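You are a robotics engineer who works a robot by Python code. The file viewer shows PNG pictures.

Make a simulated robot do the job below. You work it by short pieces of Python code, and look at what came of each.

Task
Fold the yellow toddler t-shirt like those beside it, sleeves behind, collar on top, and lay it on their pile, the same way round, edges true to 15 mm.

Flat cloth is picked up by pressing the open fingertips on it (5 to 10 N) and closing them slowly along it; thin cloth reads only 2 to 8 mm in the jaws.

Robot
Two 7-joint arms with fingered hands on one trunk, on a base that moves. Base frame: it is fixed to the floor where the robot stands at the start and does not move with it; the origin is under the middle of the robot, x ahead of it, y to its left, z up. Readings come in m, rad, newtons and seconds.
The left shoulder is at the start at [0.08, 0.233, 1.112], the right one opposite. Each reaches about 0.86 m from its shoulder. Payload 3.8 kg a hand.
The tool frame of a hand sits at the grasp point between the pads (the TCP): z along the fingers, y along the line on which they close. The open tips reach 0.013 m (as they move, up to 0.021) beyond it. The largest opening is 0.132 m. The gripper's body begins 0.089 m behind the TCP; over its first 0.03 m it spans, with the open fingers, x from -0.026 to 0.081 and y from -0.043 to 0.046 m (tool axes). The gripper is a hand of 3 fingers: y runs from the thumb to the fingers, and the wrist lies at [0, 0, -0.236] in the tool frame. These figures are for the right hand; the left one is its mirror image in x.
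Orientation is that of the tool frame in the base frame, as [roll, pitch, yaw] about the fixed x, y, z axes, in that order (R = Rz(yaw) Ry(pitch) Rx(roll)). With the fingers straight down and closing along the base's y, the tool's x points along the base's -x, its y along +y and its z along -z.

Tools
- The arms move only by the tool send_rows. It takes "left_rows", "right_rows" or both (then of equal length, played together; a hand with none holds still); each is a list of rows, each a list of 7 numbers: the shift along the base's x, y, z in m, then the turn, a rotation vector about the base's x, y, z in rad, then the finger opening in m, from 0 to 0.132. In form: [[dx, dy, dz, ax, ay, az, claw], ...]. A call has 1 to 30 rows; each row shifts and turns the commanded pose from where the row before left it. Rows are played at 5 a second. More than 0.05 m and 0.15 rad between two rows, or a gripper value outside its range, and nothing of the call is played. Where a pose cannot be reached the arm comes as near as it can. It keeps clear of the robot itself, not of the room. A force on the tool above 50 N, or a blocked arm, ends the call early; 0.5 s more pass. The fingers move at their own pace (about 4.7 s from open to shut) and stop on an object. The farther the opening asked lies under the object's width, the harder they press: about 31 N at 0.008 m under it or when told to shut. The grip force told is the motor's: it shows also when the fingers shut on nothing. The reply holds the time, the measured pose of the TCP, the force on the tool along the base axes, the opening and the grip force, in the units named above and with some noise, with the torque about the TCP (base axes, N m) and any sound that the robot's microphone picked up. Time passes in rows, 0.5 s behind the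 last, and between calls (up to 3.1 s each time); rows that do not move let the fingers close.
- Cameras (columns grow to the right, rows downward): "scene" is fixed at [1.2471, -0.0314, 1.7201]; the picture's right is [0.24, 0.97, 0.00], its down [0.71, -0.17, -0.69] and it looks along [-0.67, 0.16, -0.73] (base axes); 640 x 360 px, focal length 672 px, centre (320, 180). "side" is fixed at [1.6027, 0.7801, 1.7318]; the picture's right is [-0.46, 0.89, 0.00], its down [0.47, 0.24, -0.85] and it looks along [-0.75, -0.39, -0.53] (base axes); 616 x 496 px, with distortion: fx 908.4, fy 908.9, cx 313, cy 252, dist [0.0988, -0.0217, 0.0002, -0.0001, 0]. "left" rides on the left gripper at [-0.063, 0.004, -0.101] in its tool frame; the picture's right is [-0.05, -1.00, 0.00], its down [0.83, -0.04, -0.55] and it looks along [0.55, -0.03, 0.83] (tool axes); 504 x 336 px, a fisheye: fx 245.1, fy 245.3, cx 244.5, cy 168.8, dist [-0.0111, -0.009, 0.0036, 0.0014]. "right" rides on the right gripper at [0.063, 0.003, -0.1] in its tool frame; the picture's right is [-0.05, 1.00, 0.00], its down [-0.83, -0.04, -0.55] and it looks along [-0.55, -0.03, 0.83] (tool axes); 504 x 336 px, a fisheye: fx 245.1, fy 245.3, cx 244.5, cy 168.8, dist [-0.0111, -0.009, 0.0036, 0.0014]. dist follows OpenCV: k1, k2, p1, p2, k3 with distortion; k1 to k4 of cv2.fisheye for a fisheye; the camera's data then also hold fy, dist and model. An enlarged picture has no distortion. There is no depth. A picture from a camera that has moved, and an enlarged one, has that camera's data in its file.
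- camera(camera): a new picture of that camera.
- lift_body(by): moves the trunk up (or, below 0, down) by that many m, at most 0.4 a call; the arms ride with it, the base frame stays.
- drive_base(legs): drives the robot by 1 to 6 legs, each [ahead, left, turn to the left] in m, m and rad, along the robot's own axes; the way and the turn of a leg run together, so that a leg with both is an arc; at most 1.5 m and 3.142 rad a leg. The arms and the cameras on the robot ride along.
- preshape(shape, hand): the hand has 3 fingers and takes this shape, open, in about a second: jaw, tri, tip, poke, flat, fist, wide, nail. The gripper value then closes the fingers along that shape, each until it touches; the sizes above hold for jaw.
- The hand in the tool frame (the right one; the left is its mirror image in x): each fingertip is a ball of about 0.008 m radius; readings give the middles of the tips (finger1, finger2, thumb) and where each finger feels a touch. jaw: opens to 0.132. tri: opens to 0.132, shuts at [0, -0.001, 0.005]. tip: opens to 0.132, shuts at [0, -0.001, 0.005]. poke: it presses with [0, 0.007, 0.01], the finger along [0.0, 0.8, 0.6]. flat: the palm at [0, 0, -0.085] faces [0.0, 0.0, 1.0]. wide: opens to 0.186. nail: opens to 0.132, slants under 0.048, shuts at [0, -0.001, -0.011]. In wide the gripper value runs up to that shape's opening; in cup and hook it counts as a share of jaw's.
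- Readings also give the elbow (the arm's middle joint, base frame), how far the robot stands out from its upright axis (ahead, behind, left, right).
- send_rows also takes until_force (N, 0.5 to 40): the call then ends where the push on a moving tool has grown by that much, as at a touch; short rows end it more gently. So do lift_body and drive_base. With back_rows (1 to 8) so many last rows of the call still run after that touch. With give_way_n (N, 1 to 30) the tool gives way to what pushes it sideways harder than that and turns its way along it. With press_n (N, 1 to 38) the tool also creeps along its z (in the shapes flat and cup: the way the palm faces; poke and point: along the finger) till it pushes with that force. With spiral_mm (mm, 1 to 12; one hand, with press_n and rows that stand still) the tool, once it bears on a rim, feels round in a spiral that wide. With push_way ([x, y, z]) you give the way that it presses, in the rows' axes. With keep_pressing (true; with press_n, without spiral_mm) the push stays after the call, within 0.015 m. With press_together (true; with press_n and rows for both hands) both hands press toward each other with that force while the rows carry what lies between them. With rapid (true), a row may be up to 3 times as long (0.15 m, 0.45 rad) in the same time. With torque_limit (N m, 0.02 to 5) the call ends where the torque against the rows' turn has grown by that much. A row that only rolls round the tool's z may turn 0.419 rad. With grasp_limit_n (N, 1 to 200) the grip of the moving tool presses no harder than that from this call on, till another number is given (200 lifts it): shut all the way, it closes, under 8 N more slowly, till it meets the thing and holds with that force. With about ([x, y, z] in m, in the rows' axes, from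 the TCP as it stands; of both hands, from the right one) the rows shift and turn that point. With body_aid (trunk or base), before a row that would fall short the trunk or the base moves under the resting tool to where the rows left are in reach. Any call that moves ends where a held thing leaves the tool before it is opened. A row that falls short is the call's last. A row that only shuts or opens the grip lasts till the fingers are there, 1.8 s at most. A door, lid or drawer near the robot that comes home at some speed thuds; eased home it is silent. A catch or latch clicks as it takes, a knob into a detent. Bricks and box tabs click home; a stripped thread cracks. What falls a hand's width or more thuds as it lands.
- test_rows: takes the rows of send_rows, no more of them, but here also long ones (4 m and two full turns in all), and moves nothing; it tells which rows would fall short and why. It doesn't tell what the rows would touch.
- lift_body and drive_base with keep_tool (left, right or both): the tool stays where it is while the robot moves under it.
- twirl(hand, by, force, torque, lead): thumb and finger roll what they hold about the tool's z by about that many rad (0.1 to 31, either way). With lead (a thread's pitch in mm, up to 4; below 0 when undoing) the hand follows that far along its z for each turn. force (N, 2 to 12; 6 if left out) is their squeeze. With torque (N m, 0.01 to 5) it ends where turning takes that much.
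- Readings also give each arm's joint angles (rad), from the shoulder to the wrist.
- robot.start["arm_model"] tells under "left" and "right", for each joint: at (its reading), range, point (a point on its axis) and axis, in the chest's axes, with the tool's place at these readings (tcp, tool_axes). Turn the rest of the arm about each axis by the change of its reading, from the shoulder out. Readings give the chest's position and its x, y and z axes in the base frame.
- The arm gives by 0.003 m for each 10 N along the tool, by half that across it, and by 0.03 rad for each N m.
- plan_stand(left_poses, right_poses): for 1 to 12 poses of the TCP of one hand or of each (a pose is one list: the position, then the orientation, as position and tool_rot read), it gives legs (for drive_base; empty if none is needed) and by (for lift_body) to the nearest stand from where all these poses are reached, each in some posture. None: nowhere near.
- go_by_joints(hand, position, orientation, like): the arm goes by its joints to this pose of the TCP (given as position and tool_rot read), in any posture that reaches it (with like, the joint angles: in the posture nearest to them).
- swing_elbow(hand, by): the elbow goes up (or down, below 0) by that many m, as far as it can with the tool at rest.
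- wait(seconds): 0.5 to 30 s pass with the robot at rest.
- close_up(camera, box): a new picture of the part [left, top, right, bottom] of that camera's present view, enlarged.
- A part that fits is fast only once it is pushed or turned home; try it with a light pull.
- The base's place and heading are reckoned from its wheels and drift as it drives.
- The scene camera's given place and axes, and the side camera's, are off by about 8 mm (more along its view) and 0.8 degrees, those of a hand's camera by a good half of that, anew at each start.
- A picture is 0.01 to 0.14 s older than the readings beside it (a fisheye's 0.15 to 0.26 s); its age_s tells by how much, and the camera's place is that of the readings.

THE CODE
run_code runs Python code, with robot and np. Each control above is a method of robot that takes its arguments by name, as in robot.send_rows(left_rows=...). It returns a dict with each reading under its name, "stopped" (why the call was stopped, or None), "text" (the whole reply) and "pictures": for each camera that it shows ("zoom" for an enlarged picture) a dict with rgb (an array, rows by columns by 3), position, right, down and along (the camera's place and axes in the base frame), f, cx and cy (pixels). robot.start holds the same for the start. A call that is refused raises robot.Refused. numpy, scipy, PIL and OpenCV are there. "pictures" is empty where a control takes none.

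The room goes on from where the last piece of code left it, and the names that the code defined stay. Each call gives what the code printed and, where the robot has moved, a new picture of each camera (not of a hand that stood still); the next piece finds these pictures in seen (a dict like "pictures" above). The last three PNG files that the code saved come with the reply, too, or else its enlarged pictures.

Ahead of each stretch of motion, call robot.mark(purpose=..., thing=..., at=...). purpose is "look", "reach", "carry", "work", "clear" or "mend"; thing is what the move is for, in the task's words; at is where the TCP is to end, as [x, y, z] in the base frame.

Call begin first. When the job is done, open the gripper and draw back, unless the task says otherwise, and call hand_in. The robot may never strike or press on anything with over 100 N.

Request:
begin()

```text
The code runs in /workdir/runs/start0.
time: 0.0
left_position: [0.4933, 0.3518, 1.0376]
left_tool_rot: [-3.136, 0.002, 3.135]
left_wrist_force: [0.0, 0.0, 0.0]
left_ft_torque: [0.0, 0.0, 0.0]
left_grip_width: 0.1319
left_gripper_force: 0.0
left_shape: jaw
left_fingertips: [[-0.012, 0.0742, 0.005], [0.0123, 0.0735, 0.0047], [-0.0002, -0.0753, 0.0036]]
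left_joint angles: [2.288, 1.569, -1.576, 1.676, -1.206, 1.696, -0.983]
left_elbow: [0.2339, 0.4951, 1.225]
right_position: [0.3674, -0.0157, 1.0723]
right_tool_rot: [3.133, -0.004, -3.138]
right_wrist_force: [0.0, 0.0, 0.0]
right_ft_torque: [0.0, 0.0, 0.0]
right_grip_width: 0.1319
right_gripper_force: 0.0
right_shape: jaw
right_fingertips: [[0.0113, 0.0738, 0.0055], [-0.0129, 0.0742, 0.0055], [-0.0001, -0.075, 0.0039]]
right_joint angles: [2.36, 0.862, -1.203, 1.899, 2.087, -1.688, 0.052]
right_elbow: [0.3591, -0.3119, 1.2571]
trunk travel left (down, up): [-0.396, 0.085]
robot x, y, heading: [0.0007, -0.0008, -0.002]
stands out: [0.58, 0.28, 0.57, 0.37]
chest position: [0.0347, 0.0001, 1.097]
chest axes: [[0.9114, 0.0, -0.4114], [0.0, 1.0, 0.0], [0.4114, 0.0, 0.9114]]
at 0 s; pictures: scene, right, left, side
```

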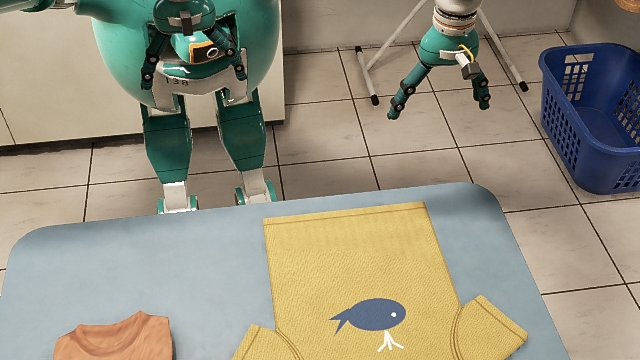

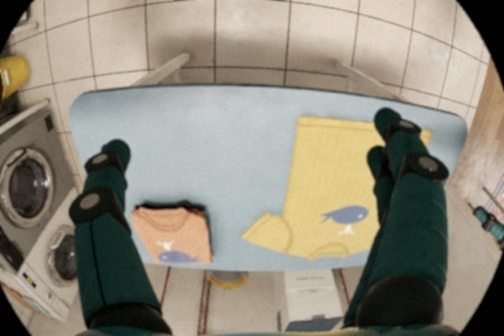

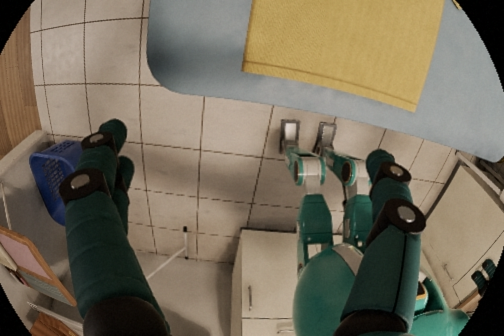

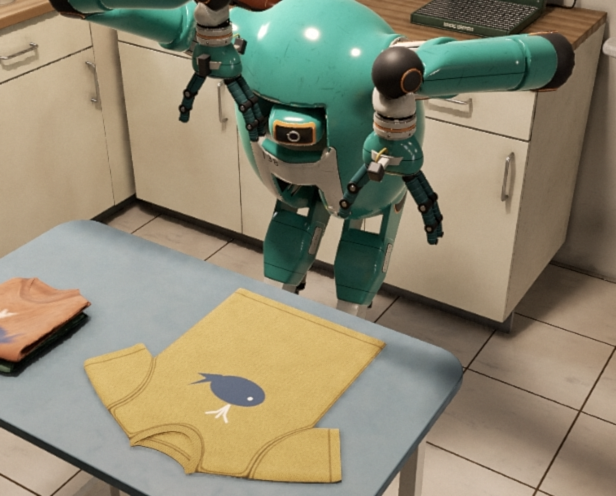

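```python
import numpy as np, cv2
from PIL import Image
print(robot.start.keys())
for k,v in robot.start['pictures'].items():
    print(k,{a:(b if a!='rgb' else b.shape) for a,b in v.items()})
print(robot.start['arm_model'])
P0=robot.start['pictures']
for k,v in P0.items():
    Image.fromarray(v['rgb']).save(f'/workdir/runs/start0/p0_{k}.png')
z1=robot.close_up(camera='right',box=[110,180,260,280])
z2=robot.close_up(camera='side',box=[0,250,140,400])
z3=robot.close_up(camera='scene',box=[30,280,190,360])
for i,z in enumerate([z1,z2,z3]):
    v=z['pictures']['zoom']
    print({a:(b if a!='rgb' else b.shape) for a,b in v.items()})
    Image.fromarray(v['rgb']).save(f'z{i}.png')
```

```text
dict_keys(['stopped', 'text', 'time', 'left_position', 'left_tool_rot', 'left_wrist_force', 'left_ft_torque', 'left_grip_width', 'left_gripper_force', 'left_shape', 'left_fingertips', 'left_joint angles', 'left_elbow', 'right_position', 'right_tool_rot', 'right_wrist_force', 'right_ft_torque', 'right_grip_width', 'right_gripper_force', 'right_shape', 'right_fingertips', 'right_joint angles', 'right_elbow', 'trunk travel left (down, up)', 'robot x, y, heading', 'stands out', 'chest position', 'chest axes', 'pictures', 'arm_model'])
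scene {'position': array([ 1.2471, -0.0314,  1.7201]), 'right': array([0.2395, 0.9709, 0.    ]), 'down': array([ 0.7053, -0.174 , -0.6872]), 'along': array([-0.6672,  0.1646, -0.7264]), 'f': 671.8, 'cx': 320.0, 'cy': 180.0, 'age_s': 0.044, 'rgb': (360, 640, 3)}
right {'position': array([ 0.3056, -0.0128,  1.1727]), 'right': array([0.0498, 0.9987, 0.0086]), 'down': array([ 0.8321, -0.0463,  0.5528]), 'along': array([ 0.5525, -0.0203, -0.8332]), 'f': 245.1, 'cx': 244.5, 'cy': 168.8, 'fy': 245.3, 'dist': array([-0.0111, -0.009 ,  0.0036,  0.0014]), 'model': 'fisheye', 'age_s': 0.217, 'rgb': (336, 504, 3)}
left {'position': array([0.5563, 0.3552, 1.1383]), 'right': array([ 0.044 , -0.9991,  0.0042]), 'down': array([-0.8329, -0.0344,  0.5524]), 'along': array([-0.5517, -0.0278, -0.8335]), 'f': 245.1, 'cx': 244.5, 'cy': 168.8, 'fy': 245.3, 'dist': array([-0.0111, -0.009 ,  0.0036,  0.0014]), 'model': 'fisheye', 'age_s': 0.179, 'rgb': (336, 504, 3)}
side {'position': array([1.6027, 0.7801, 1.7318]), 'right': array([-0.4556,  0.8902,  0.    ]), 'down': array([ 0.4742,  0.2427, -0.8463]), 'along': array([-0.7534, -0.3855, -0.5327]), 'f': 908.4, 'cx': 313.0, 'cy': 252.0, 'fy': 908.9, 'dist': array([ 0.0988, -0.0217,  0.0002, -0.0001,  0.    ]), 'model': 'radial', 'age_s': 0.036, 'rgb': (496, 616, 3)}
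{'left': {'at': [2.2883, 1.56905, -1.57586, 1.67552, -1.20655, 1.69698, -0.98262], 'range': [[-1.15192, 2.96706], [-0.40143, 2.56563], [-2.56563, 2.56563], [0.03491, 2.51327], [-2.86234, 2.86234], [-2.00713, 2.00713], [-3.00197, 3.00197]], 'point': [[0.02, 0.1739, 0.0], [0.0354, 0.2329, 0.0323], [0.057, 0.3156, 0.0776], [0.1289, 0.4945, 0.1985], [0.2039, 0.4654, 0.2573], [0.3447, 0.353, 0.3497], [0.3674, 0.3528, 0.2997]], 'axis': [[0.0, -0.9553, -0.2955], [-0.6576, -0.2226, 0.7197], [-0.2239, -0.8545, -0.4688], [0.654, 0.225, -0.7223], [-0.6953, 0.5551, -0.4566], [0.5116, 0.8284, 0.228], [-0.4133, 0.0047, 0.9106]], 'slides': [False, False, False, False, False, False, False], 'tcp': [0.4423, 0.3519, 0.1345], 'tool_axes': [[-0.9106, 0.0064, -0.4133], [0.0078, 1.0, -0.0016], [0.4133, -0.0047, -0.9106]]}, 'right': {'at': [2.35969, 0.86219, -1.20306, 1.89909, 2.08794, -1.68843, 0.05253], 'range': [[-1.15192, 2.96706], [-0.40143, 2.56563], [-2.56563, 2.56563], [0.03491, 2.51327], [-2.86234, 2.86234], [-2.00713, 2.00713], [-3.00197, 3.00197]], 'point': [[0.02, -0.1739, 0.0], [0.0344, -0.2326, 0.0333], [0.092, -0.2647, 0.104], [0.2294, -0.312, 0.2792], [0.2373, -0.218, 0.3117], [0.2167, -0.0176, 0.3303], [0.2391, -0.0171, 0.2801]], 'axis': [[0.0, -0.9553, 0.2955], [0.7096, -0.2082, -0.6732], [0.5962, -0.3318, 0.7311], [-0.7972, -0.1364, 0.5881], [-0.1019, 0.9906, 0.0917], [0.9114, 0.056, 0.4078], [0.408, 0.008, -0.913]], 'slides': [False, False, False, False, False, False, False], 'tcp': [0.3131, -0.0157, 0.1145], 'tool_axes': [[-0.913, -0.0035, -0.408], [-0.0065, 1.0, 0.0058], [0.408, 0.008, -0.913]]}}
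{'position': array([ 0.3056, -0.0128,  1.1727]), 'right': array([0.0498, 0.9987, 0.0086]), 'down': array([ 0.8321, -0.0463,  0.5528]), 'along': array([ 0.5525, -0.0203, -0.8332]), 'f': 680.3, 'cx': 457.4, 'cy': 47.2, 'age_s': 0.217, 'rgb': (504, 504, 3)}
{'position': array([1.6027, 0.7801, 1.7318]), 'right': array([-0.4556,  0.8902,  0.    ]), 'down': array([ 0.4742,  0.2427, -0.8463]), 'along': array([-0.7534, -0.3855, -0.5327]), 'f': 3050.5, 'cx': 1046.1, 'cy': 6.7, 'age_s': 0.036, 'rgb': (500, 616, 3)}
{'position': array([ 1.2471, -0.0314,  1.7201]), 'right': array([0.2395, 0.9709, 0.    ]), 'down': array([ 0.7053, -0.174 , -0.6872]), 'along': array([-0.6672,  0.1646, -0.7264]), 'f': 2687.1, 'cx': 1160.0, 'cy': -360.0, 'age_s': 0.044, 'rgb': (360, 640, 3)}
at 0 s; pictures: z0.png, z1.png, z2.png
```

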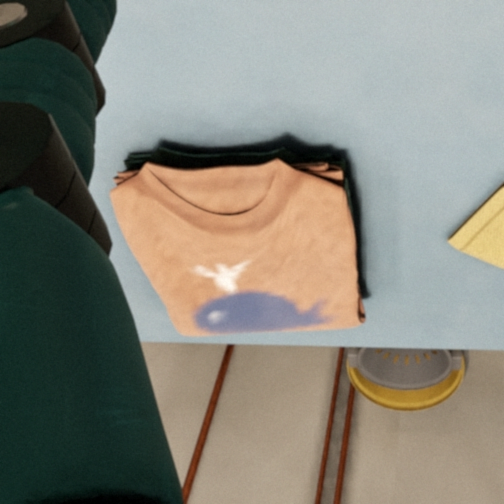

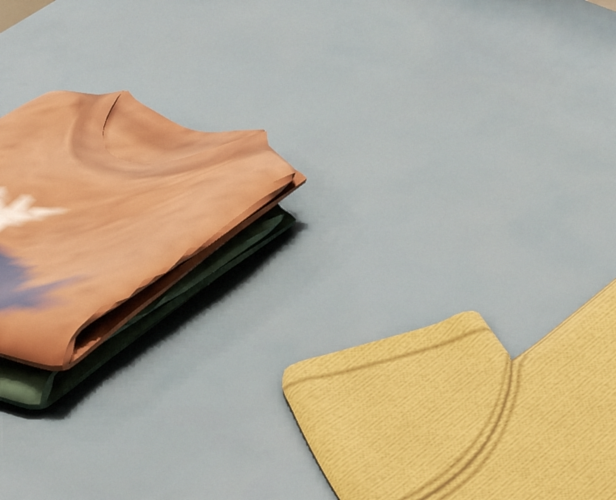

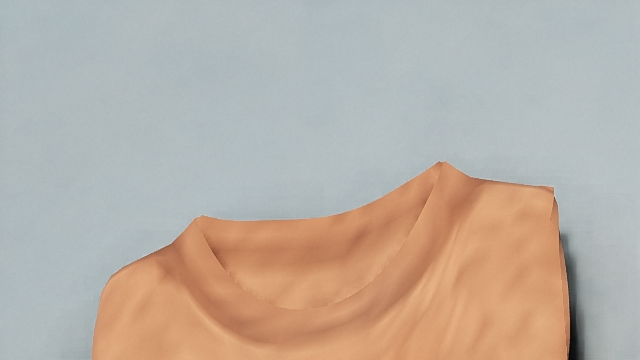

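```python
def ray(c,u,v):
    fy=c.get('fy',c['f'])
    K=np.array([[c['f'],0,c['cx']],[0,fy,c['cy']],[0,0,1.]])
    m=c.get('model')
    if m=='fisheye':
        x=(u-c['cx'])/c['f'];y=(v-c['cy'])/fy
        td=np.hypot(x,y);t=td;k=c['dist']
        for _ in range(20):
            t=td/(1+k[0]*t**2+k[1]*t**4+k[2]*t**6+k[3]*t**8)
        d=np.array([np.sin(t)*x/max(td,1e-9),np.sin(t)*y/max(td,1e-9),np.cos(t)])
    elif m=='radial':
        p=cv2.undistortPoints(np.array([[[u,v]]],float),K,np.array(c['dist']))[0,0]
        d=np.array([p[0],p[1],1])
    else:
        d=np.array([(u-c['cx'])/c['f'],(v-c['cy'])/fy,1])
    w=d[0]*np.array(c['right'])+d[1]*np.array(c['down'])+d[2]*np.array(c['along'])
    return np.array(c['position'],float),w/np.linalg.norm(w)
def onz(c,u,v,z):
    o,d=ray(c,u,v);return o+d*(z-o[2])/d[2]
def proj(c,P):
    P=np.asarray(P,float);Q=P-np.array(c['position'])
    x=Q@np.array(c['right']);y=Q@np.array(c['down']);z=Q@np.array(c['along'])
    fy=c.get('fy',c['f']);m=c.get('model')
    if m=='fisheye':
        r=np.hypot(x,y);t=np.arctan2(r,z);k=c['dist']
        td=t*(1+k[0]*t**2+k[1]*t**4+k[2]*t**6+k[3]*t**8)
        a=x/np.maximum(r,1e-9)*td;b=y/np.maximum(r,1e-9)*td
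    else:
        a=x/z;b=y/z
        if m=='radial':
            k1,k2,p1,p2,k3=c['dist'];r2=a*a+b*b;s=1+k1*r2+k2*r2**2+k3*r2**3
            a,b=a*s+2*p1*a*b+p2*(r2+2*a*a),b*s+p1*(r2+2*b*b)+2*p2*a*b
    return np.stack([c['f']*a+c['cx'],fy*b+c['cy']],-1)
def tri(obs):
    A=np.zeros((3,3));b=np.zeros(3);R=[]
    for c,u,v in obs:
        o,d=ray(c,u,v);M=np.eye(3)-np.outer(d,d);A+=M;b+=M@o;R.append((o,M))
    p=np.linalg.solve(A,b)
    return p,[round(float(np.linalg.norm(M@(p-o))),4) for o,M in R]
np.set_printoptions(precision=4,suppress=True)
print(tri([(P0['scene'],263,218),(P0['side'],240,288),(P0['right'],299,117),(P0['left'],416,111)]))
print(tri([(P0['scene'],424,202),(P0['side'],385,343),(P0['left'],243,71)]))
print(tri([(P0['scene'],394,315),(P0['side'],250,399),(P0['right'],363,213)]))
print(tri([(P0['scene'],481,295),(P0['side'],340,429)]))
print(tri([(P0['scene'],528,335),(P0['side'],341,482)]))
print(tri([(P0['scene'],251,324),(P0['side'],143,343),(P0['right'],268,212)]))
Z={}
Z['side']=robot.close_up(camera='side',box=[60,270,400,496])['pictures']['zoom']
Z['scene']=robot.close_up(camera='scene',box=[220,180,540,360])['pictures']['zoom']
Z['right']=robot.close_up(camera='right',box=[230,100,440,280])['pictures']['zoom']
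for k,v in Z.items(): Image.fromarray(v['rgb']).save(f'z_{k}.png')
```

```text
(array([0.4634, 0.0589, 0.8046]), [0.0076, 0.0092, 0.0164, 0.0037])
(array([0.497, 0.349, 0.806]), [0.0072, 0.0057, 0.0051])
(array([0.7035, 0.2283, 0.7988]), [0.0118, 0.0153, 0.0233])
(array([0.7155, 0.3671, 0.8102]), [0.0041, 0.0041])
(array([0.7992, 0.41  , 0.8042]), [0.0024, 0.0024])
(array([0.6729, 0.0042, 0.8026]), [0.0086, 0.0139, 0.0197])
at 0 s; pictures: z_side.png, z_scene.png, z_right.png
```

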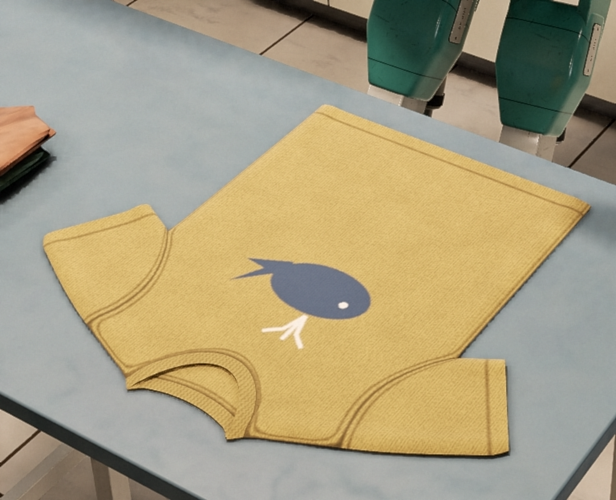

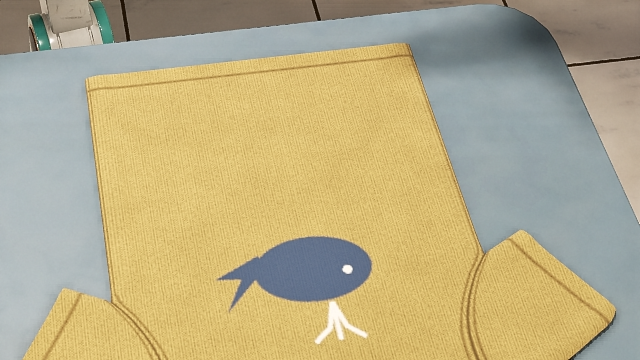

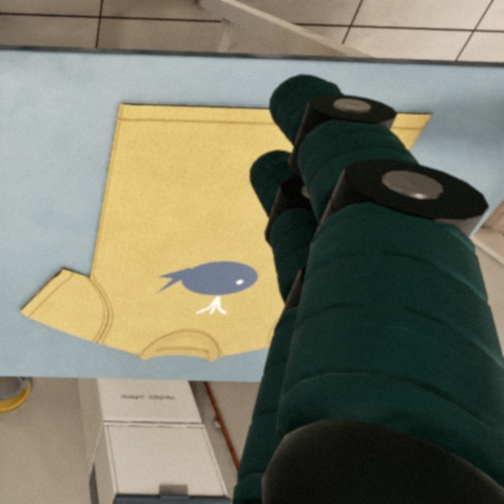

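```python
def ortho(c,z,x0=0.35,x1=1.0,y0=-0.55,y1=0.55,res=0.001,grid=True):
    # image: up = +x, left = +y
    xs=np.arange(x1,x0,-res);ys=np.arange(y1,y0,-res)
    X,Y=np.meshgrid(xs,ys,indexing='ij')
    P=np.stack([X,Y,np.full_like(X,z)],-1)
    uv=proj(c,P).astype(np.float32)
    im=cv2.remap(np.ascontiguousarray(c['rgb']),uv[...,0]-0.5,uv[...,1]-0.5,cv2.INTER_CUBIC)
    if grid:
        ov=im.copy()
        for x in np.arange(np.ceil(x0/0.05)*0.05,x1,0.05):
            r=int(round((x1-x)/res));cv2.line(ov,(0,r),(im.shape[1],r),(255,255,255),1)
            cv2.putText(im,f'{x:.2f}',(2,r-2),0,0.4,(255,0,0),1);cv2.putText(ov,f'{x:.2f}',(2,r-2),0,0.4,(255,0,0),1)
        for y in np.arange(np.ceil(y0/0.05)*0.05,y1,0.05):
            q=int(round((y1-y)/res));cv2.line(ov,(q,0),(q,im.shape[0]),(255,255,255),1)
            cv2.putText(im,f'{y:.2f}',(q+1,12),0,0.4,(255,0,0),1);cv2.putText(ov,f'{y:.2f}',(q+1,12),0,0.4,(255,0,0),1)
        im=cv2.addWeighted(im,0.7,ov,0.3,0)
    return im
for k in ['side','scene','right']:
    Image.fromarray(ortho(P0[k],0.803)).save(f'o_{k}.png')
```

```text
at 0 s; pictures: o_side.png, o_scene.png, o_right.png
```

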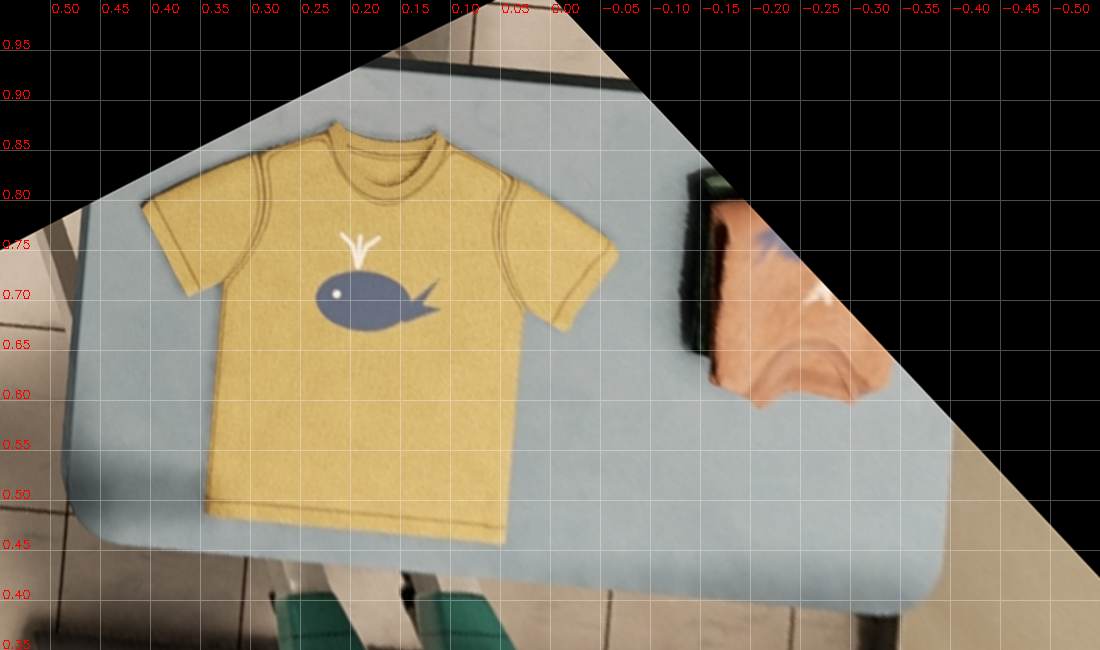

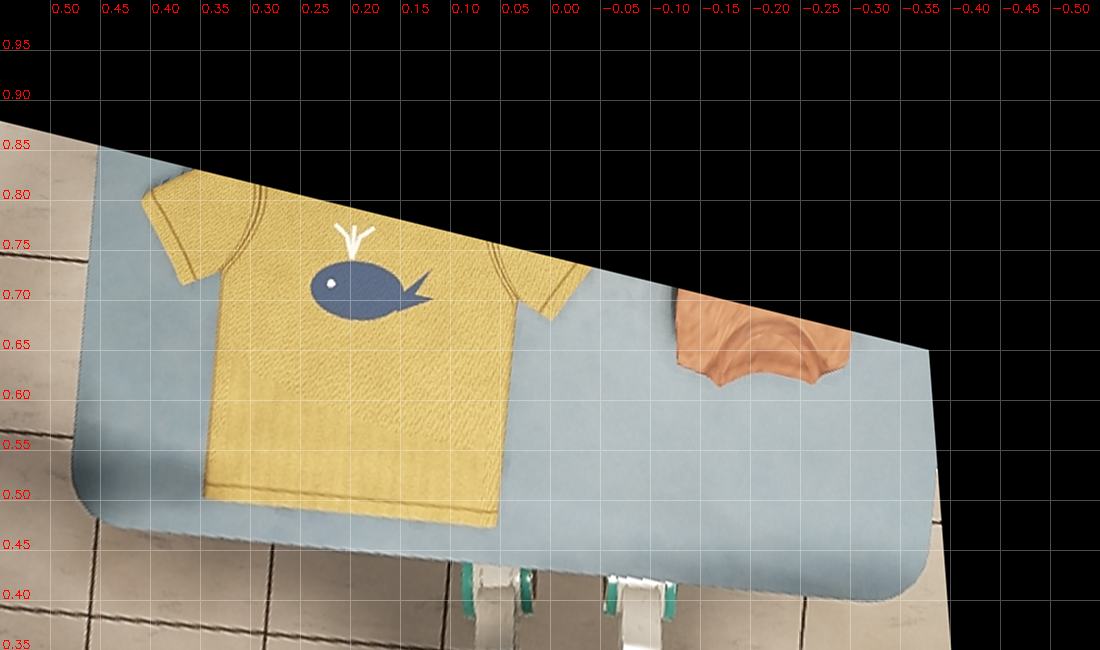

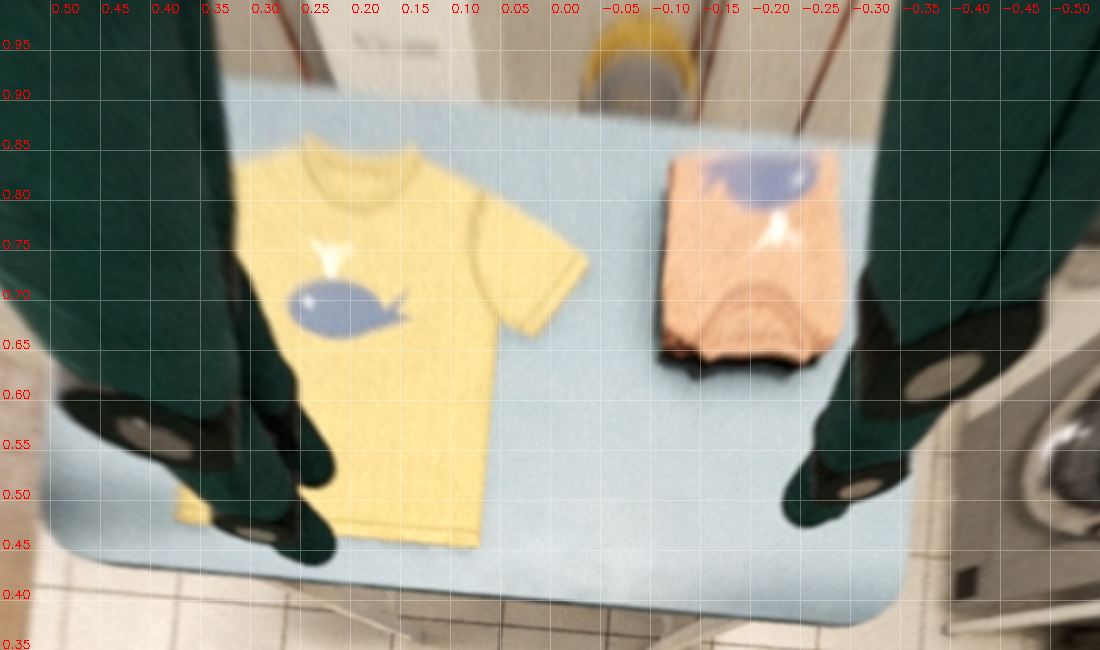

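```python
def zoom(cam,box,name=None):
    v=robot.close_up(camera=cam,box=[float(b) for b in box])['pictures']['zoom']
    if name: Image.fromarray(v['rgb']).save(name)
    return v
a=zoom('side',[115,405,218,488],'a.png')
b=zoom('side',[0,295,103,378],'b.png')
c=zoom('side',[270,410,373,493],'c.png')
```

```text
at 0 s; pictures: a.png, b.png, c.png
```

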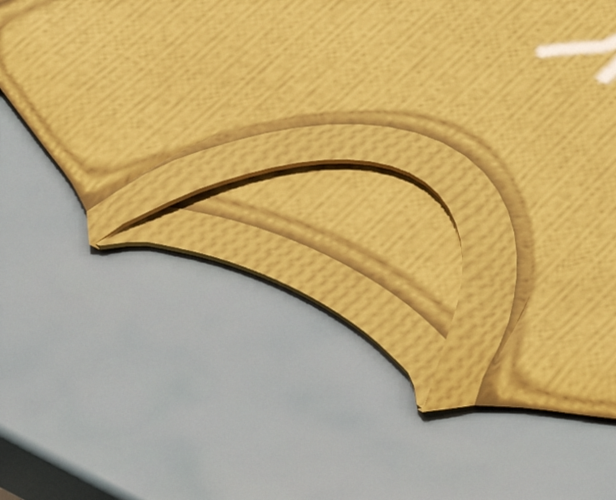

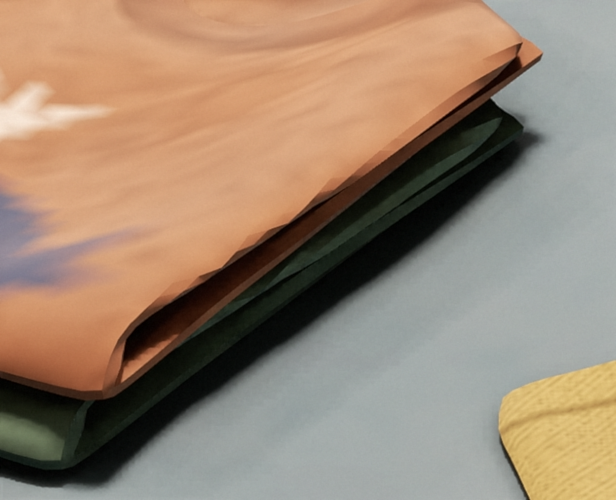

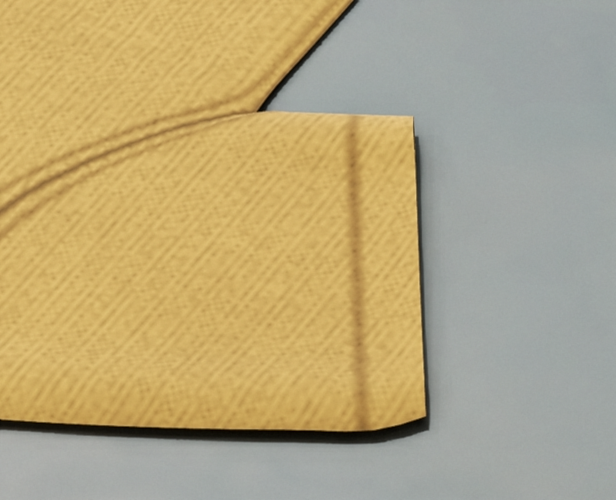

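```python
from scipy.spatial.transform import Rotation as Rot
def Rof(rpy): return Rot.from_euler('xyz',rpy).as_matrix()
def tips(st,h):
    R=Rof(st[h+'_tool_rot']);return np.array(st[h+'_position'])+np.array(st[h+'_fingertips'])@R.T
S0=robot.start
def zoom_at(cam,cdata,P,half):
    uv=proj(cdata,P);H,W=cdata['rgb'].shape[:2]
    hw=half;hh=half*H/W if cam in('scene','side') else half
    l=np.clip(uv[0]-hw,0,W-2*hw);t=np.clip(uv[1]-hh,0,H-2*hh)
    return zoom(cam,[l,t,l+2*hw,t+2*hh])
def mark(c,Ps,col=(255,0,0),r=None,im=None):
    im=c['rgb'].copy() if im is None else im
    for P in Ps:
        uv=proj(c,P)
        cv2.drawMarker(im,(int(round(uv[0]-0.5)),int(round(uv[1]-0.5))),col,cv2.MARKER_CROSS,9,1)
        if r:
            d=(np.asarray(P)-c['position'])@c['along']
            cv2.circle(im,(int(round(uv[0]-0.5)),int(round(uv[1]-0.5))),int(round(r*c['f']/d)),col,1)
    return im
ZT={}
for cam in['scene','side']:
    ims=[]
    for h in['left','right']:
        T=tips(S0,h)
        z=zoom_at(cam,P0[cam],T.mean(0)+[0,0,0.02],75 if cam=='scene' else 70);ZT[cam,h]=z
        ims.append(mark(z,T,r=0.008))
    Image.fromarray(np.hstack(ims)).save(f't_{cam}.png')
ims=[]
for h in['left','right']:
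    im=cv2.resize(P0[h]['rgb'],None,fx=1.5,fy=1.5,interpolation=cv2.INTER_CUBIC)
    for P in tips(S0,h):
        uv=proj(P0[h],P)*1.5;cv2.drawMarker(im,(int(uv[0]),int(uv[1])),(255,0,0),cv2.MARKER_CROSS,9,1)
    ims.append(im)
Image.fromarray(np.hstack(ims)).save('t_h.png')
print(tri([(P0['scene'],212,53),(P0['side'],293,135)]))
```

```text
(array([0.2102, 0.0212, 0.9907]), [0.0066, 0.0066])
at 0 s; pictures: t_scene.png, t_side.png, t_h.png
```

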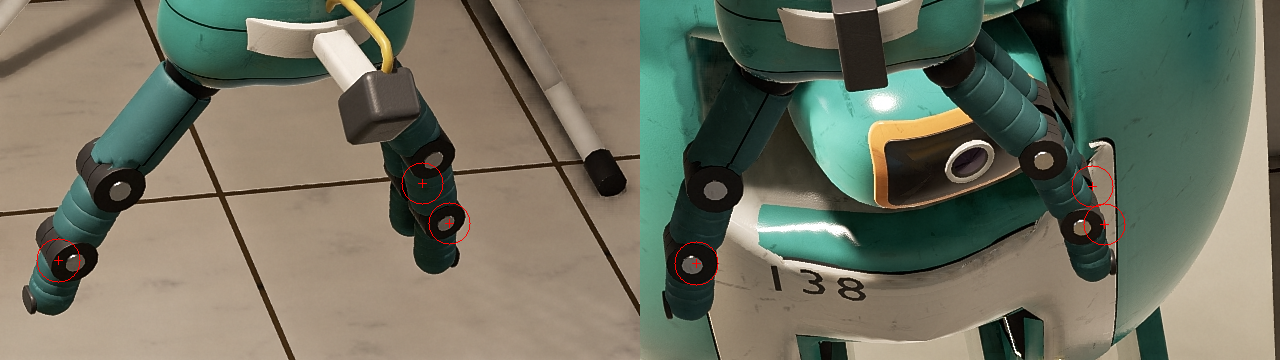

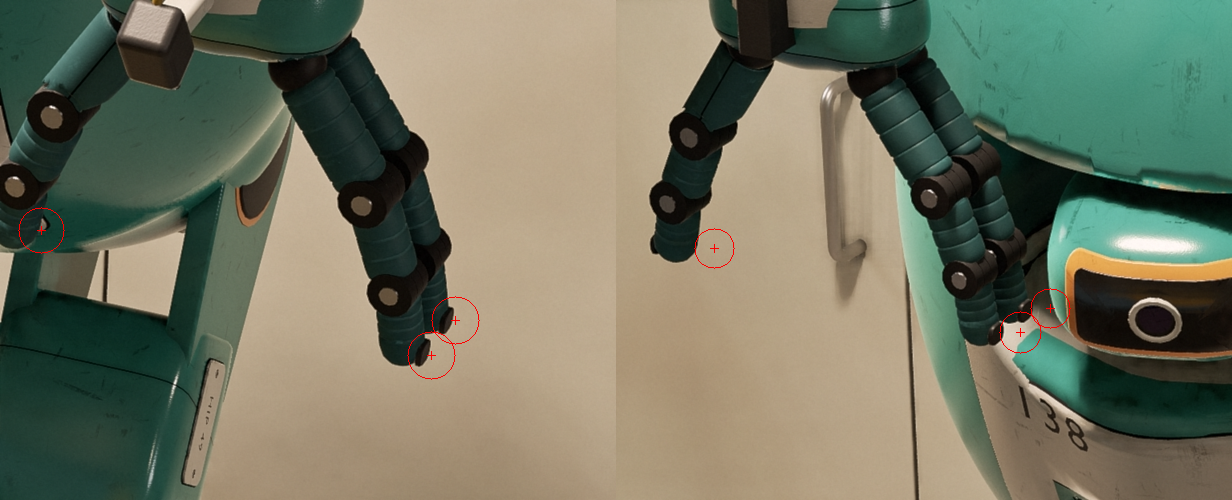

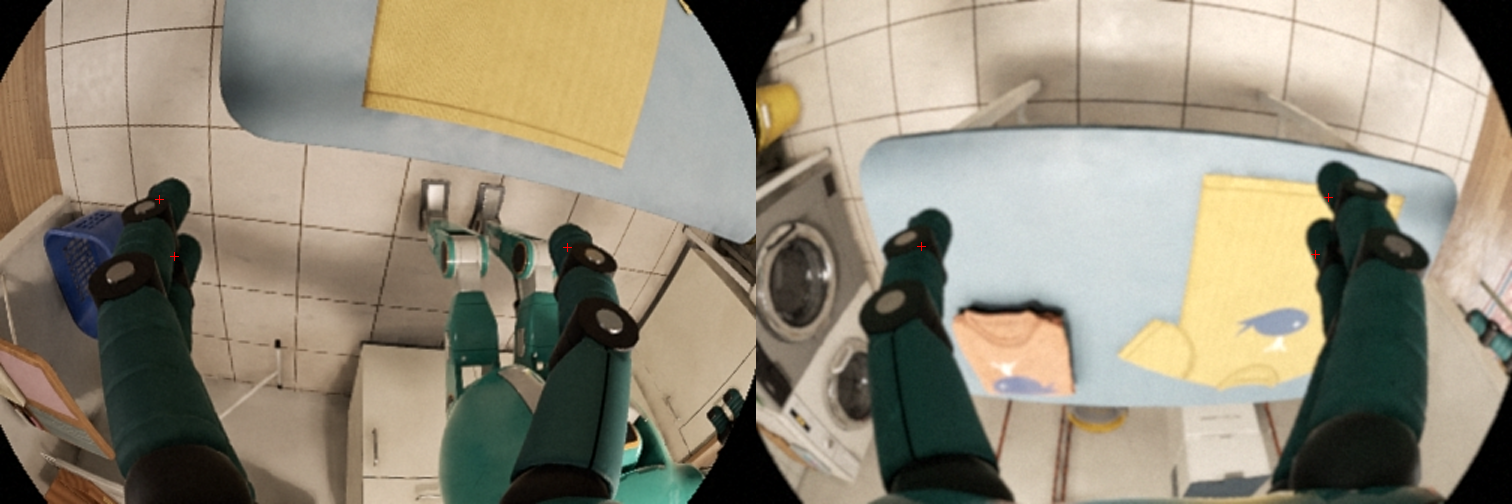

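```python
def patch(c,P,half=0.03,res=0.0003):
    return ortho(c,P[2],P[0]-half,P[0]+half-1e-9,P[1]-half,P[1]+half-1e-9,res,False)[:200,:200]
feat={'hemL':(0.487,0.344),'hemR':(0.456,0.045),'apL':(0.718,0.328),'apR':(0.688,0.026),'TL':(0.705,0.362),'TR':(0.668,-0.017),'SL':(0.796,0.41),'SR':(0.745,-0.068),'nL':(0.878,0.215),'nR':(0.868,0.112),'eye':(0.706,0.213),'tail':(0.691,0.11)}
offs={'side':(0,0),'scene':(0.013,0.008),'right':(-0.008,0.03),'left':(0.01,0.005)}
PZ={}
rows=[]
for cam in offs:
    row=[]
    for n,p in feat.items():
        P=np.array([p[0]+offs[cam][0],p[1]+offs[cam][1],0.803])
        uv=proj(P0[cam],P);H,W=P0[cam]['rgb'].shape[:2]
        if 0<uv[0]<W and 0<uv[1]<H:
            z=zoom_at(cam,P0[cam],P,52 if cam in('scene','side') else 42)
            im=patch(z,P);PZ[cam,n]=(z,P,im.copy())
        else: im=np.zeros((200,200,3),np.uint8)
        cv2.putText(im,cam+' '+n,(2,12),0,0.45,(255,0,0),1)
        row.append(im)
    rows.append(row)
Image.fromarray(np.vstack([np.hstack(r[:6]) for r in rows])).save('a.png')
Image.fromarray(np.vstack([np.hstack(r[6:]) for r in rows])).save('b.png')
```

```text
at 0 s; pictures: a.png, b.png
```

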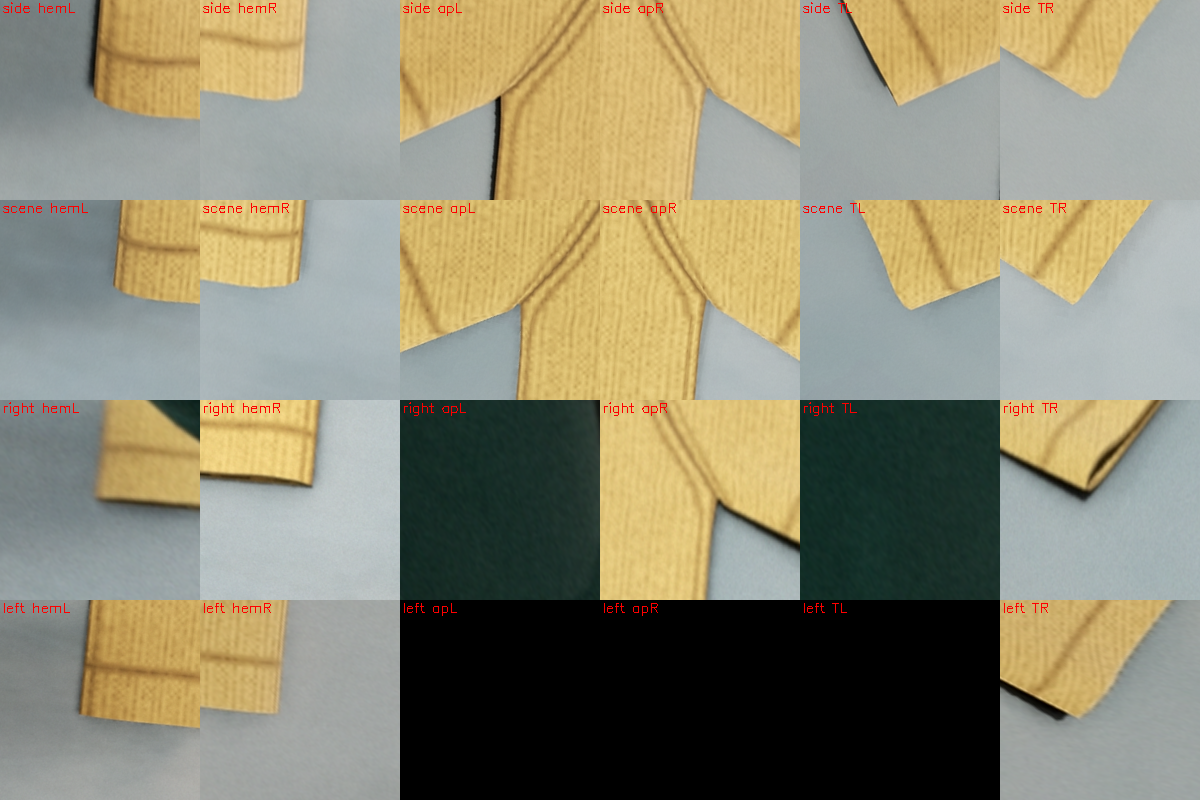

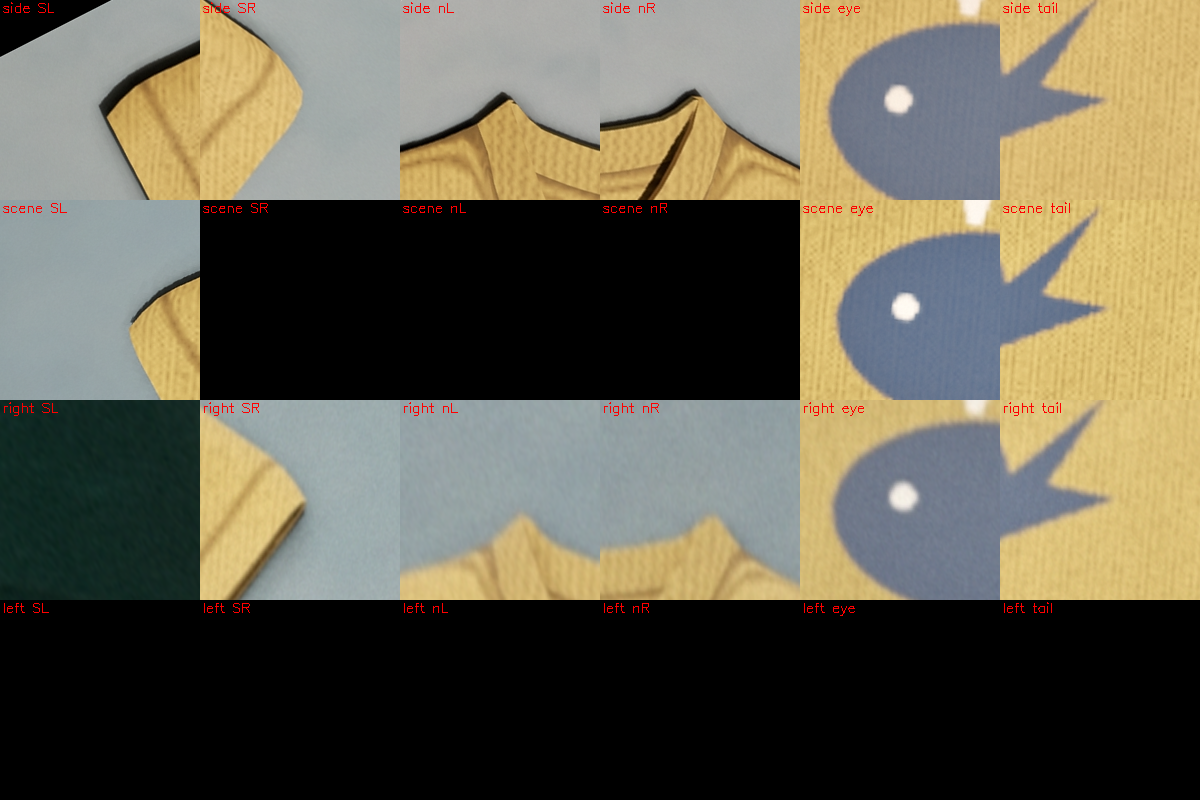

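```python
ims=[];ZH={}
for h in['left','right']:
    T=tips(S0,h)
    for j,P in enumerate([T[:2].mean(0),T[2]]):
        z=zoom_at(h,P0[h],P,45);ZH[h,j]=z
        ims.append(mark(z,T,r=0.008))
Image.fromarray(np.vstack([np.hstack(ims[:2]),np.hstack(ims[2:])])).save('a.png')
PR=zoom('right',[125,190,225,275],'b.png')
```

```text
at 0 s; pictures: a.png, b.png
```

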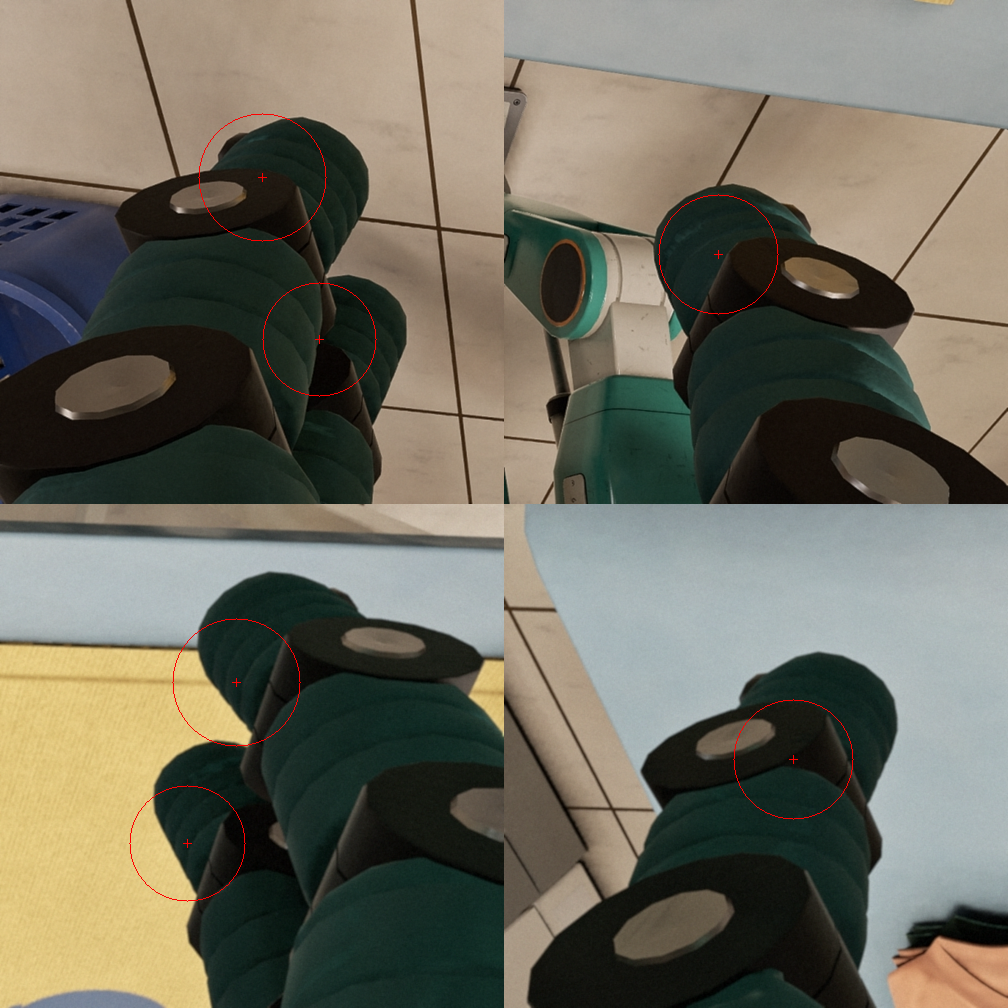

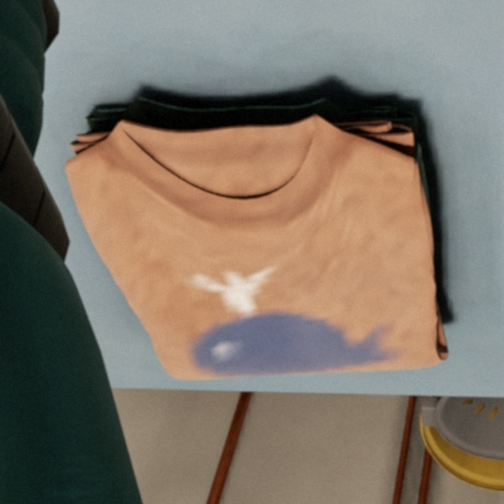

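```python
from scipy.optimize import least_squares
# camera correction: 6 numbers in the camera's own axes
CAL={k:np.zeros(6) for k in['scene','side','left','right']}
def fix(c,cam,x=None):
    x=CAL[cam] if x is None else x
    A=np.stack([c['right'],c['down'],c['along']],1)
    U,_,Vt=np.linalg.svd(A);A=U@Vt
    B=A@Rot.from_rotvec(x[3:]).as_matrix()
    d=dict(c);d['position']=np.array(c['position'])+A@x[:3];d['right'],d['down'],d['along']=B.T
    return d
def slim(c): return {k:v for k,v in c.items() if k!='rgb'}
pk={'side':{'hemL':(96,97),'hemR':(102,93),'apL':(101,97),'apR':(107,89),'TL':(98,104),'TR':(95,98),'SL':(107,116),'SR':(103,95),'nL':(110,99),'nR':(97,96),'eye':(98,99),'tail':(106,100)},
'scene':{'hemL':(115,87),'hemR':(99,80),'apL':(121,103),'apR':(107,99),'TL':(110,109),'TR':(74,104),'SL':(130,127),'eye':(105,107),'tail':(106,109)},
'right':{'hemL':(98,97),'hemR':(112,83),'apR':(118,97),'TR':(86,90),'SR':(105,101),'nL':(123,114),'nR':(112,115),'eye':(103,96),'tail':(111,98)},
'left':{'hemL':(81,113),'hemR':(78,112),'TR':(80,117)}}
OBS=[]  # cam, camdata, uv, point name, sigma(m)
for cam in pk:
    for n,(a,b) in pk[cam].items():
        z,P,_=PZ[cam,n];Q=P+np.array([0.03-b*0.0003,0.03-a*0.0003,0])
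        OBS.append((cam,slim(z),proj(z,Q),n,0.0005 if n in('eye','tail') else 0.001))
TL_,TR_=tips(S0,'left'),tips(S0,'right')
KN={'lf':(TL_[0],'left'),'lb':(TL_[1],'left'),'lt':(TL_[2],'left'),'rf':(TR_[1],'right'),'rb':(TR_[0],'right'),'rt':(TR_[2],'right')}
for cam,z,n,uv in[('scene',ZT['scene','left'],'lt',(52,294)),('scene',ZT['scene','left'],'lf',(434,253)),('scene',ZT['scene','left'],'lb',(409,215)),
 ('scene',ZT['scene','right'],'rt',(50,298)),('scene',ZT['scene','right'],'rf',(450,261)),
 ('side',ZT['side','left'],'lt',(17,228)),('side',ZT['side','left'],'lf',(402,343)),('side',ZT['side','left'],'lb',(428,313)),
 ('side',ZT['side','right'],'rt',(59,241)),('side',ZT['side','right'],'rf',(363,325)),('side',ZT['side','right'],'rb',(398,304)),
 ('left',ZH['left',0],'lf',(303,183)),('left',ZH['left',0],'lb',(348,333)),('left',ZH['left',1],'lt',(218,248)),
 ('right',ZH['right',0],'rf',(268,136)),('right',ZH['right',0],'rb',(212,296)),('right',ZH['right',1],'rt',(328,213))]:
    OBS.append((cam,slim(z),np.array(uv,float),n,0.001))
names=list(feat)
cams=list(CAL)
def res(x):
    C={k:x[6*i:6*i+6] for i,k in enumerate(cams)};i=24
    zt=x[i];i+=1
    ho={'left':x[i:i+3],'right':x[i+3:i+6]};i+=6
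    pts={n:np.r_[x[i+3*j:i+3*j+2],zt+x[i+3*j+2]] for j,n in enumerate(names)}
    r=[x[i+2::3]/0.001]
    for k in cams:
        r.append(C[k]/(np.array([.005,.005,.008,.009,.009,.009])*(1 if k in('scene','side') else 0.55)))
    for h in ho:r.append(ho[h]/0.002)
    for cam,c,uv,n,s in OBS:
        d=fix(c,cam,C[cam])
        if cam in ho:d['position']=d['position']+ho[cam]
        P=pts[n] if n in pts else KN[n][0]+ho[KN[n][1]]
        dep=(P-d['position'])@d['along']
        r.append((proj(d,P)-uv)*dep/d['f']/s)
    return np.concatenate(r)
x0=np.r_[np.zeros(24),0.803,np.zeros(6),np.concatenate([[*feat[n],0] for n in names])]
sol=least_squares(res,x0,loss='soft_l1');x=sol.x
for i,k in enumerate(cams):CAL[k]=x[6*i:6*i+6].copy();print(k,CAL[k])
print('z',x[24],'hand offs',x[25:31],'cost',sol.cost,len(sol.fun))
cov=np.linalg.inv(sol.jac.T@sol.jac);print('sd z',np.sqrt(cov[24,24]),np.sqrt(np.diag(cov))[31:34])
F={n:np.r_[x[31+3*j:33+3*j],x[24]] for j,n in enumerate(names)}
for n in F:print(n,F[n])
print(np.round(sol.fun[-2*len(OBS):],1))
```

```text
scene [-0.0016 -0.0011 -0.0078  0.0096  0.0054  0.0003]
side [-0.0001 -0.0012 -0.0029 -0.0031  0.0081  0.0032]
left [-0.0025 -0.0001 -0.0033 -0.0056  0.0006 -0.0021]
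right [-0.0037  0.0046  0.0018 -0.0086 -0.0146  0.0038]
z 0.8055826248599833 hand offs [-0.0011  0.0022 -0.0006  0.001  -0.0016 -0.0001] cost 75.23129027828512 142
sd z 0.0020955866998432736 [0.0022 0.0024 0.0009]
hemL [0.4913 0.3593 0.8056]
hemR [0.4617 0.0606 0.8056]
apL [0.7213 0.3395 0.8056]
apR [0.6918 0.0375 0.8056]
TL [0.7073 0.3759 0.8056]
TR [0.6715 0.003  0.8056]
SL [0.7937 0.419  0.8056]
SR [ 0.747  -0.054   0.8056]
nL [0.8788 0.223  0.8056]
nR [0.8689 0.1239 0.8056]
eye [0.7088 0.2271 0.8056]
tail [0.693  0.1226 0.8056]
[ -0.2  -0.1  -0.8   0.5  -0.6  -0.   -0.4  -0.1   0.5   0.3   1.6   0.8
  -0.2  -0.1   0.    0.2  -0.   -0.2  -0.3  -0.4   0.    0.1   0.2   0.1
   0.7  -0.1   0.3  -0.5   0.4  -0.5  -0.1  -0.4  -0.5   0.2  -1.1   0.
   0.2  -0.2   0.1   0.    0.1   0.1  -0.1   0.3   0.6  -0.5   0.4   0.2
  -0.7   0.3  -0.1  -0.1   0.1   0.3   0.4   0.2  -0.1  -0.2  -0.2  -0.1
   0.2   0.5   0.5   0.1  -0.5  -0.3  -1.2  -0.9   0.6   1.1  -0.2   0.4
  -1.3   0.5   0.8  -0.   -0.7  -1.7   0.8   1.1  -0.   -0.4   0.4   0.1
   1.3   0.1  -0.8  -1.1  -0.7  -1.    0.2   0.1  -0.1   0.4  -3.6  21.7
  10.3 -20.6  -0.1   0.2]
at 0 s; pictures: none, as the robot has not moved
```

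```python
a,b=OBS[-3],OBS[-2]
OBS[-3]=(a[0],a[1],a[2],'rb',a[4]);OBS[-2]=(b[0],b[1],b[2],'rf',b[4])
sol=least_squares(res,x,loss='soft_l1');x=sol.x
for i,k in enumerate(cams):CAL[k]=x[6*i:6*i+6].copy();print(k,CAL[k])
print('z',x[24],'hand offs',x[25:31],'cost',sol.cost)
F={n:np.r_[x[31+3*j:33+3*j],x[24]] for j,n in enumerate(names)}
for n in F:print(n,F[n])
ZT0=x[24]
PS=zoom('side',[0,270,115,382],'a.png')
PC=zoom('scene',[45,290,185,360],'b.png')
PSf,PCf,PRf=fix(PS,'side'),fix(PC,'scene'),fix(PR,'right')
ims=[ortho(c,0.835,0.58,0.88,-0.36,-0.06,0.0006) for c in(PSf,PCf,PRf)]
Image.fromarray(np.hstack(ims)).save('c.png')
```

```text
scene [-0.0019 -0.0005 -0.0085  0.01    0.0058 -0.0004]
side [ 0.0002 -0.0018 -0.0047 -0.0035  0.0081  0.0025]
left [-0.0026  0.     -0.0032 -0.0052  0.0006 -0.0025]
right [-0.0011  0.0047 -0.0009 -0.0076 -0.0202  0.0024]
z 0.8051708254291705 hand offs [-0.0014  0.0026 -0.0006  0.0012 -0.0017 -0.0002] cost 23.848791160616678
hemL [0.4908 0.3599 0.8052]
hemR [0.4613 0.0609 0.8052]
apL [0.7212 0.34   0.8052]
apR [0.692  0.0377 0.8052]
TL [0.7072 0.3764 0.8052]
TR [0.6716 0.0031 0.8052]
SL [0.7936 0.4196 0.8052]
SR [ 0.7475 -0.0542  0.8052]
nL [0.8788 0.2231 0.8052]
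nR [0.8692 0.124  0.8052]
eye [0.7087 0.2274 0.8052]
tail [0.6931 0.1229 0.8052]
at 0 s; pictures: a.png, b.png, c.png
```

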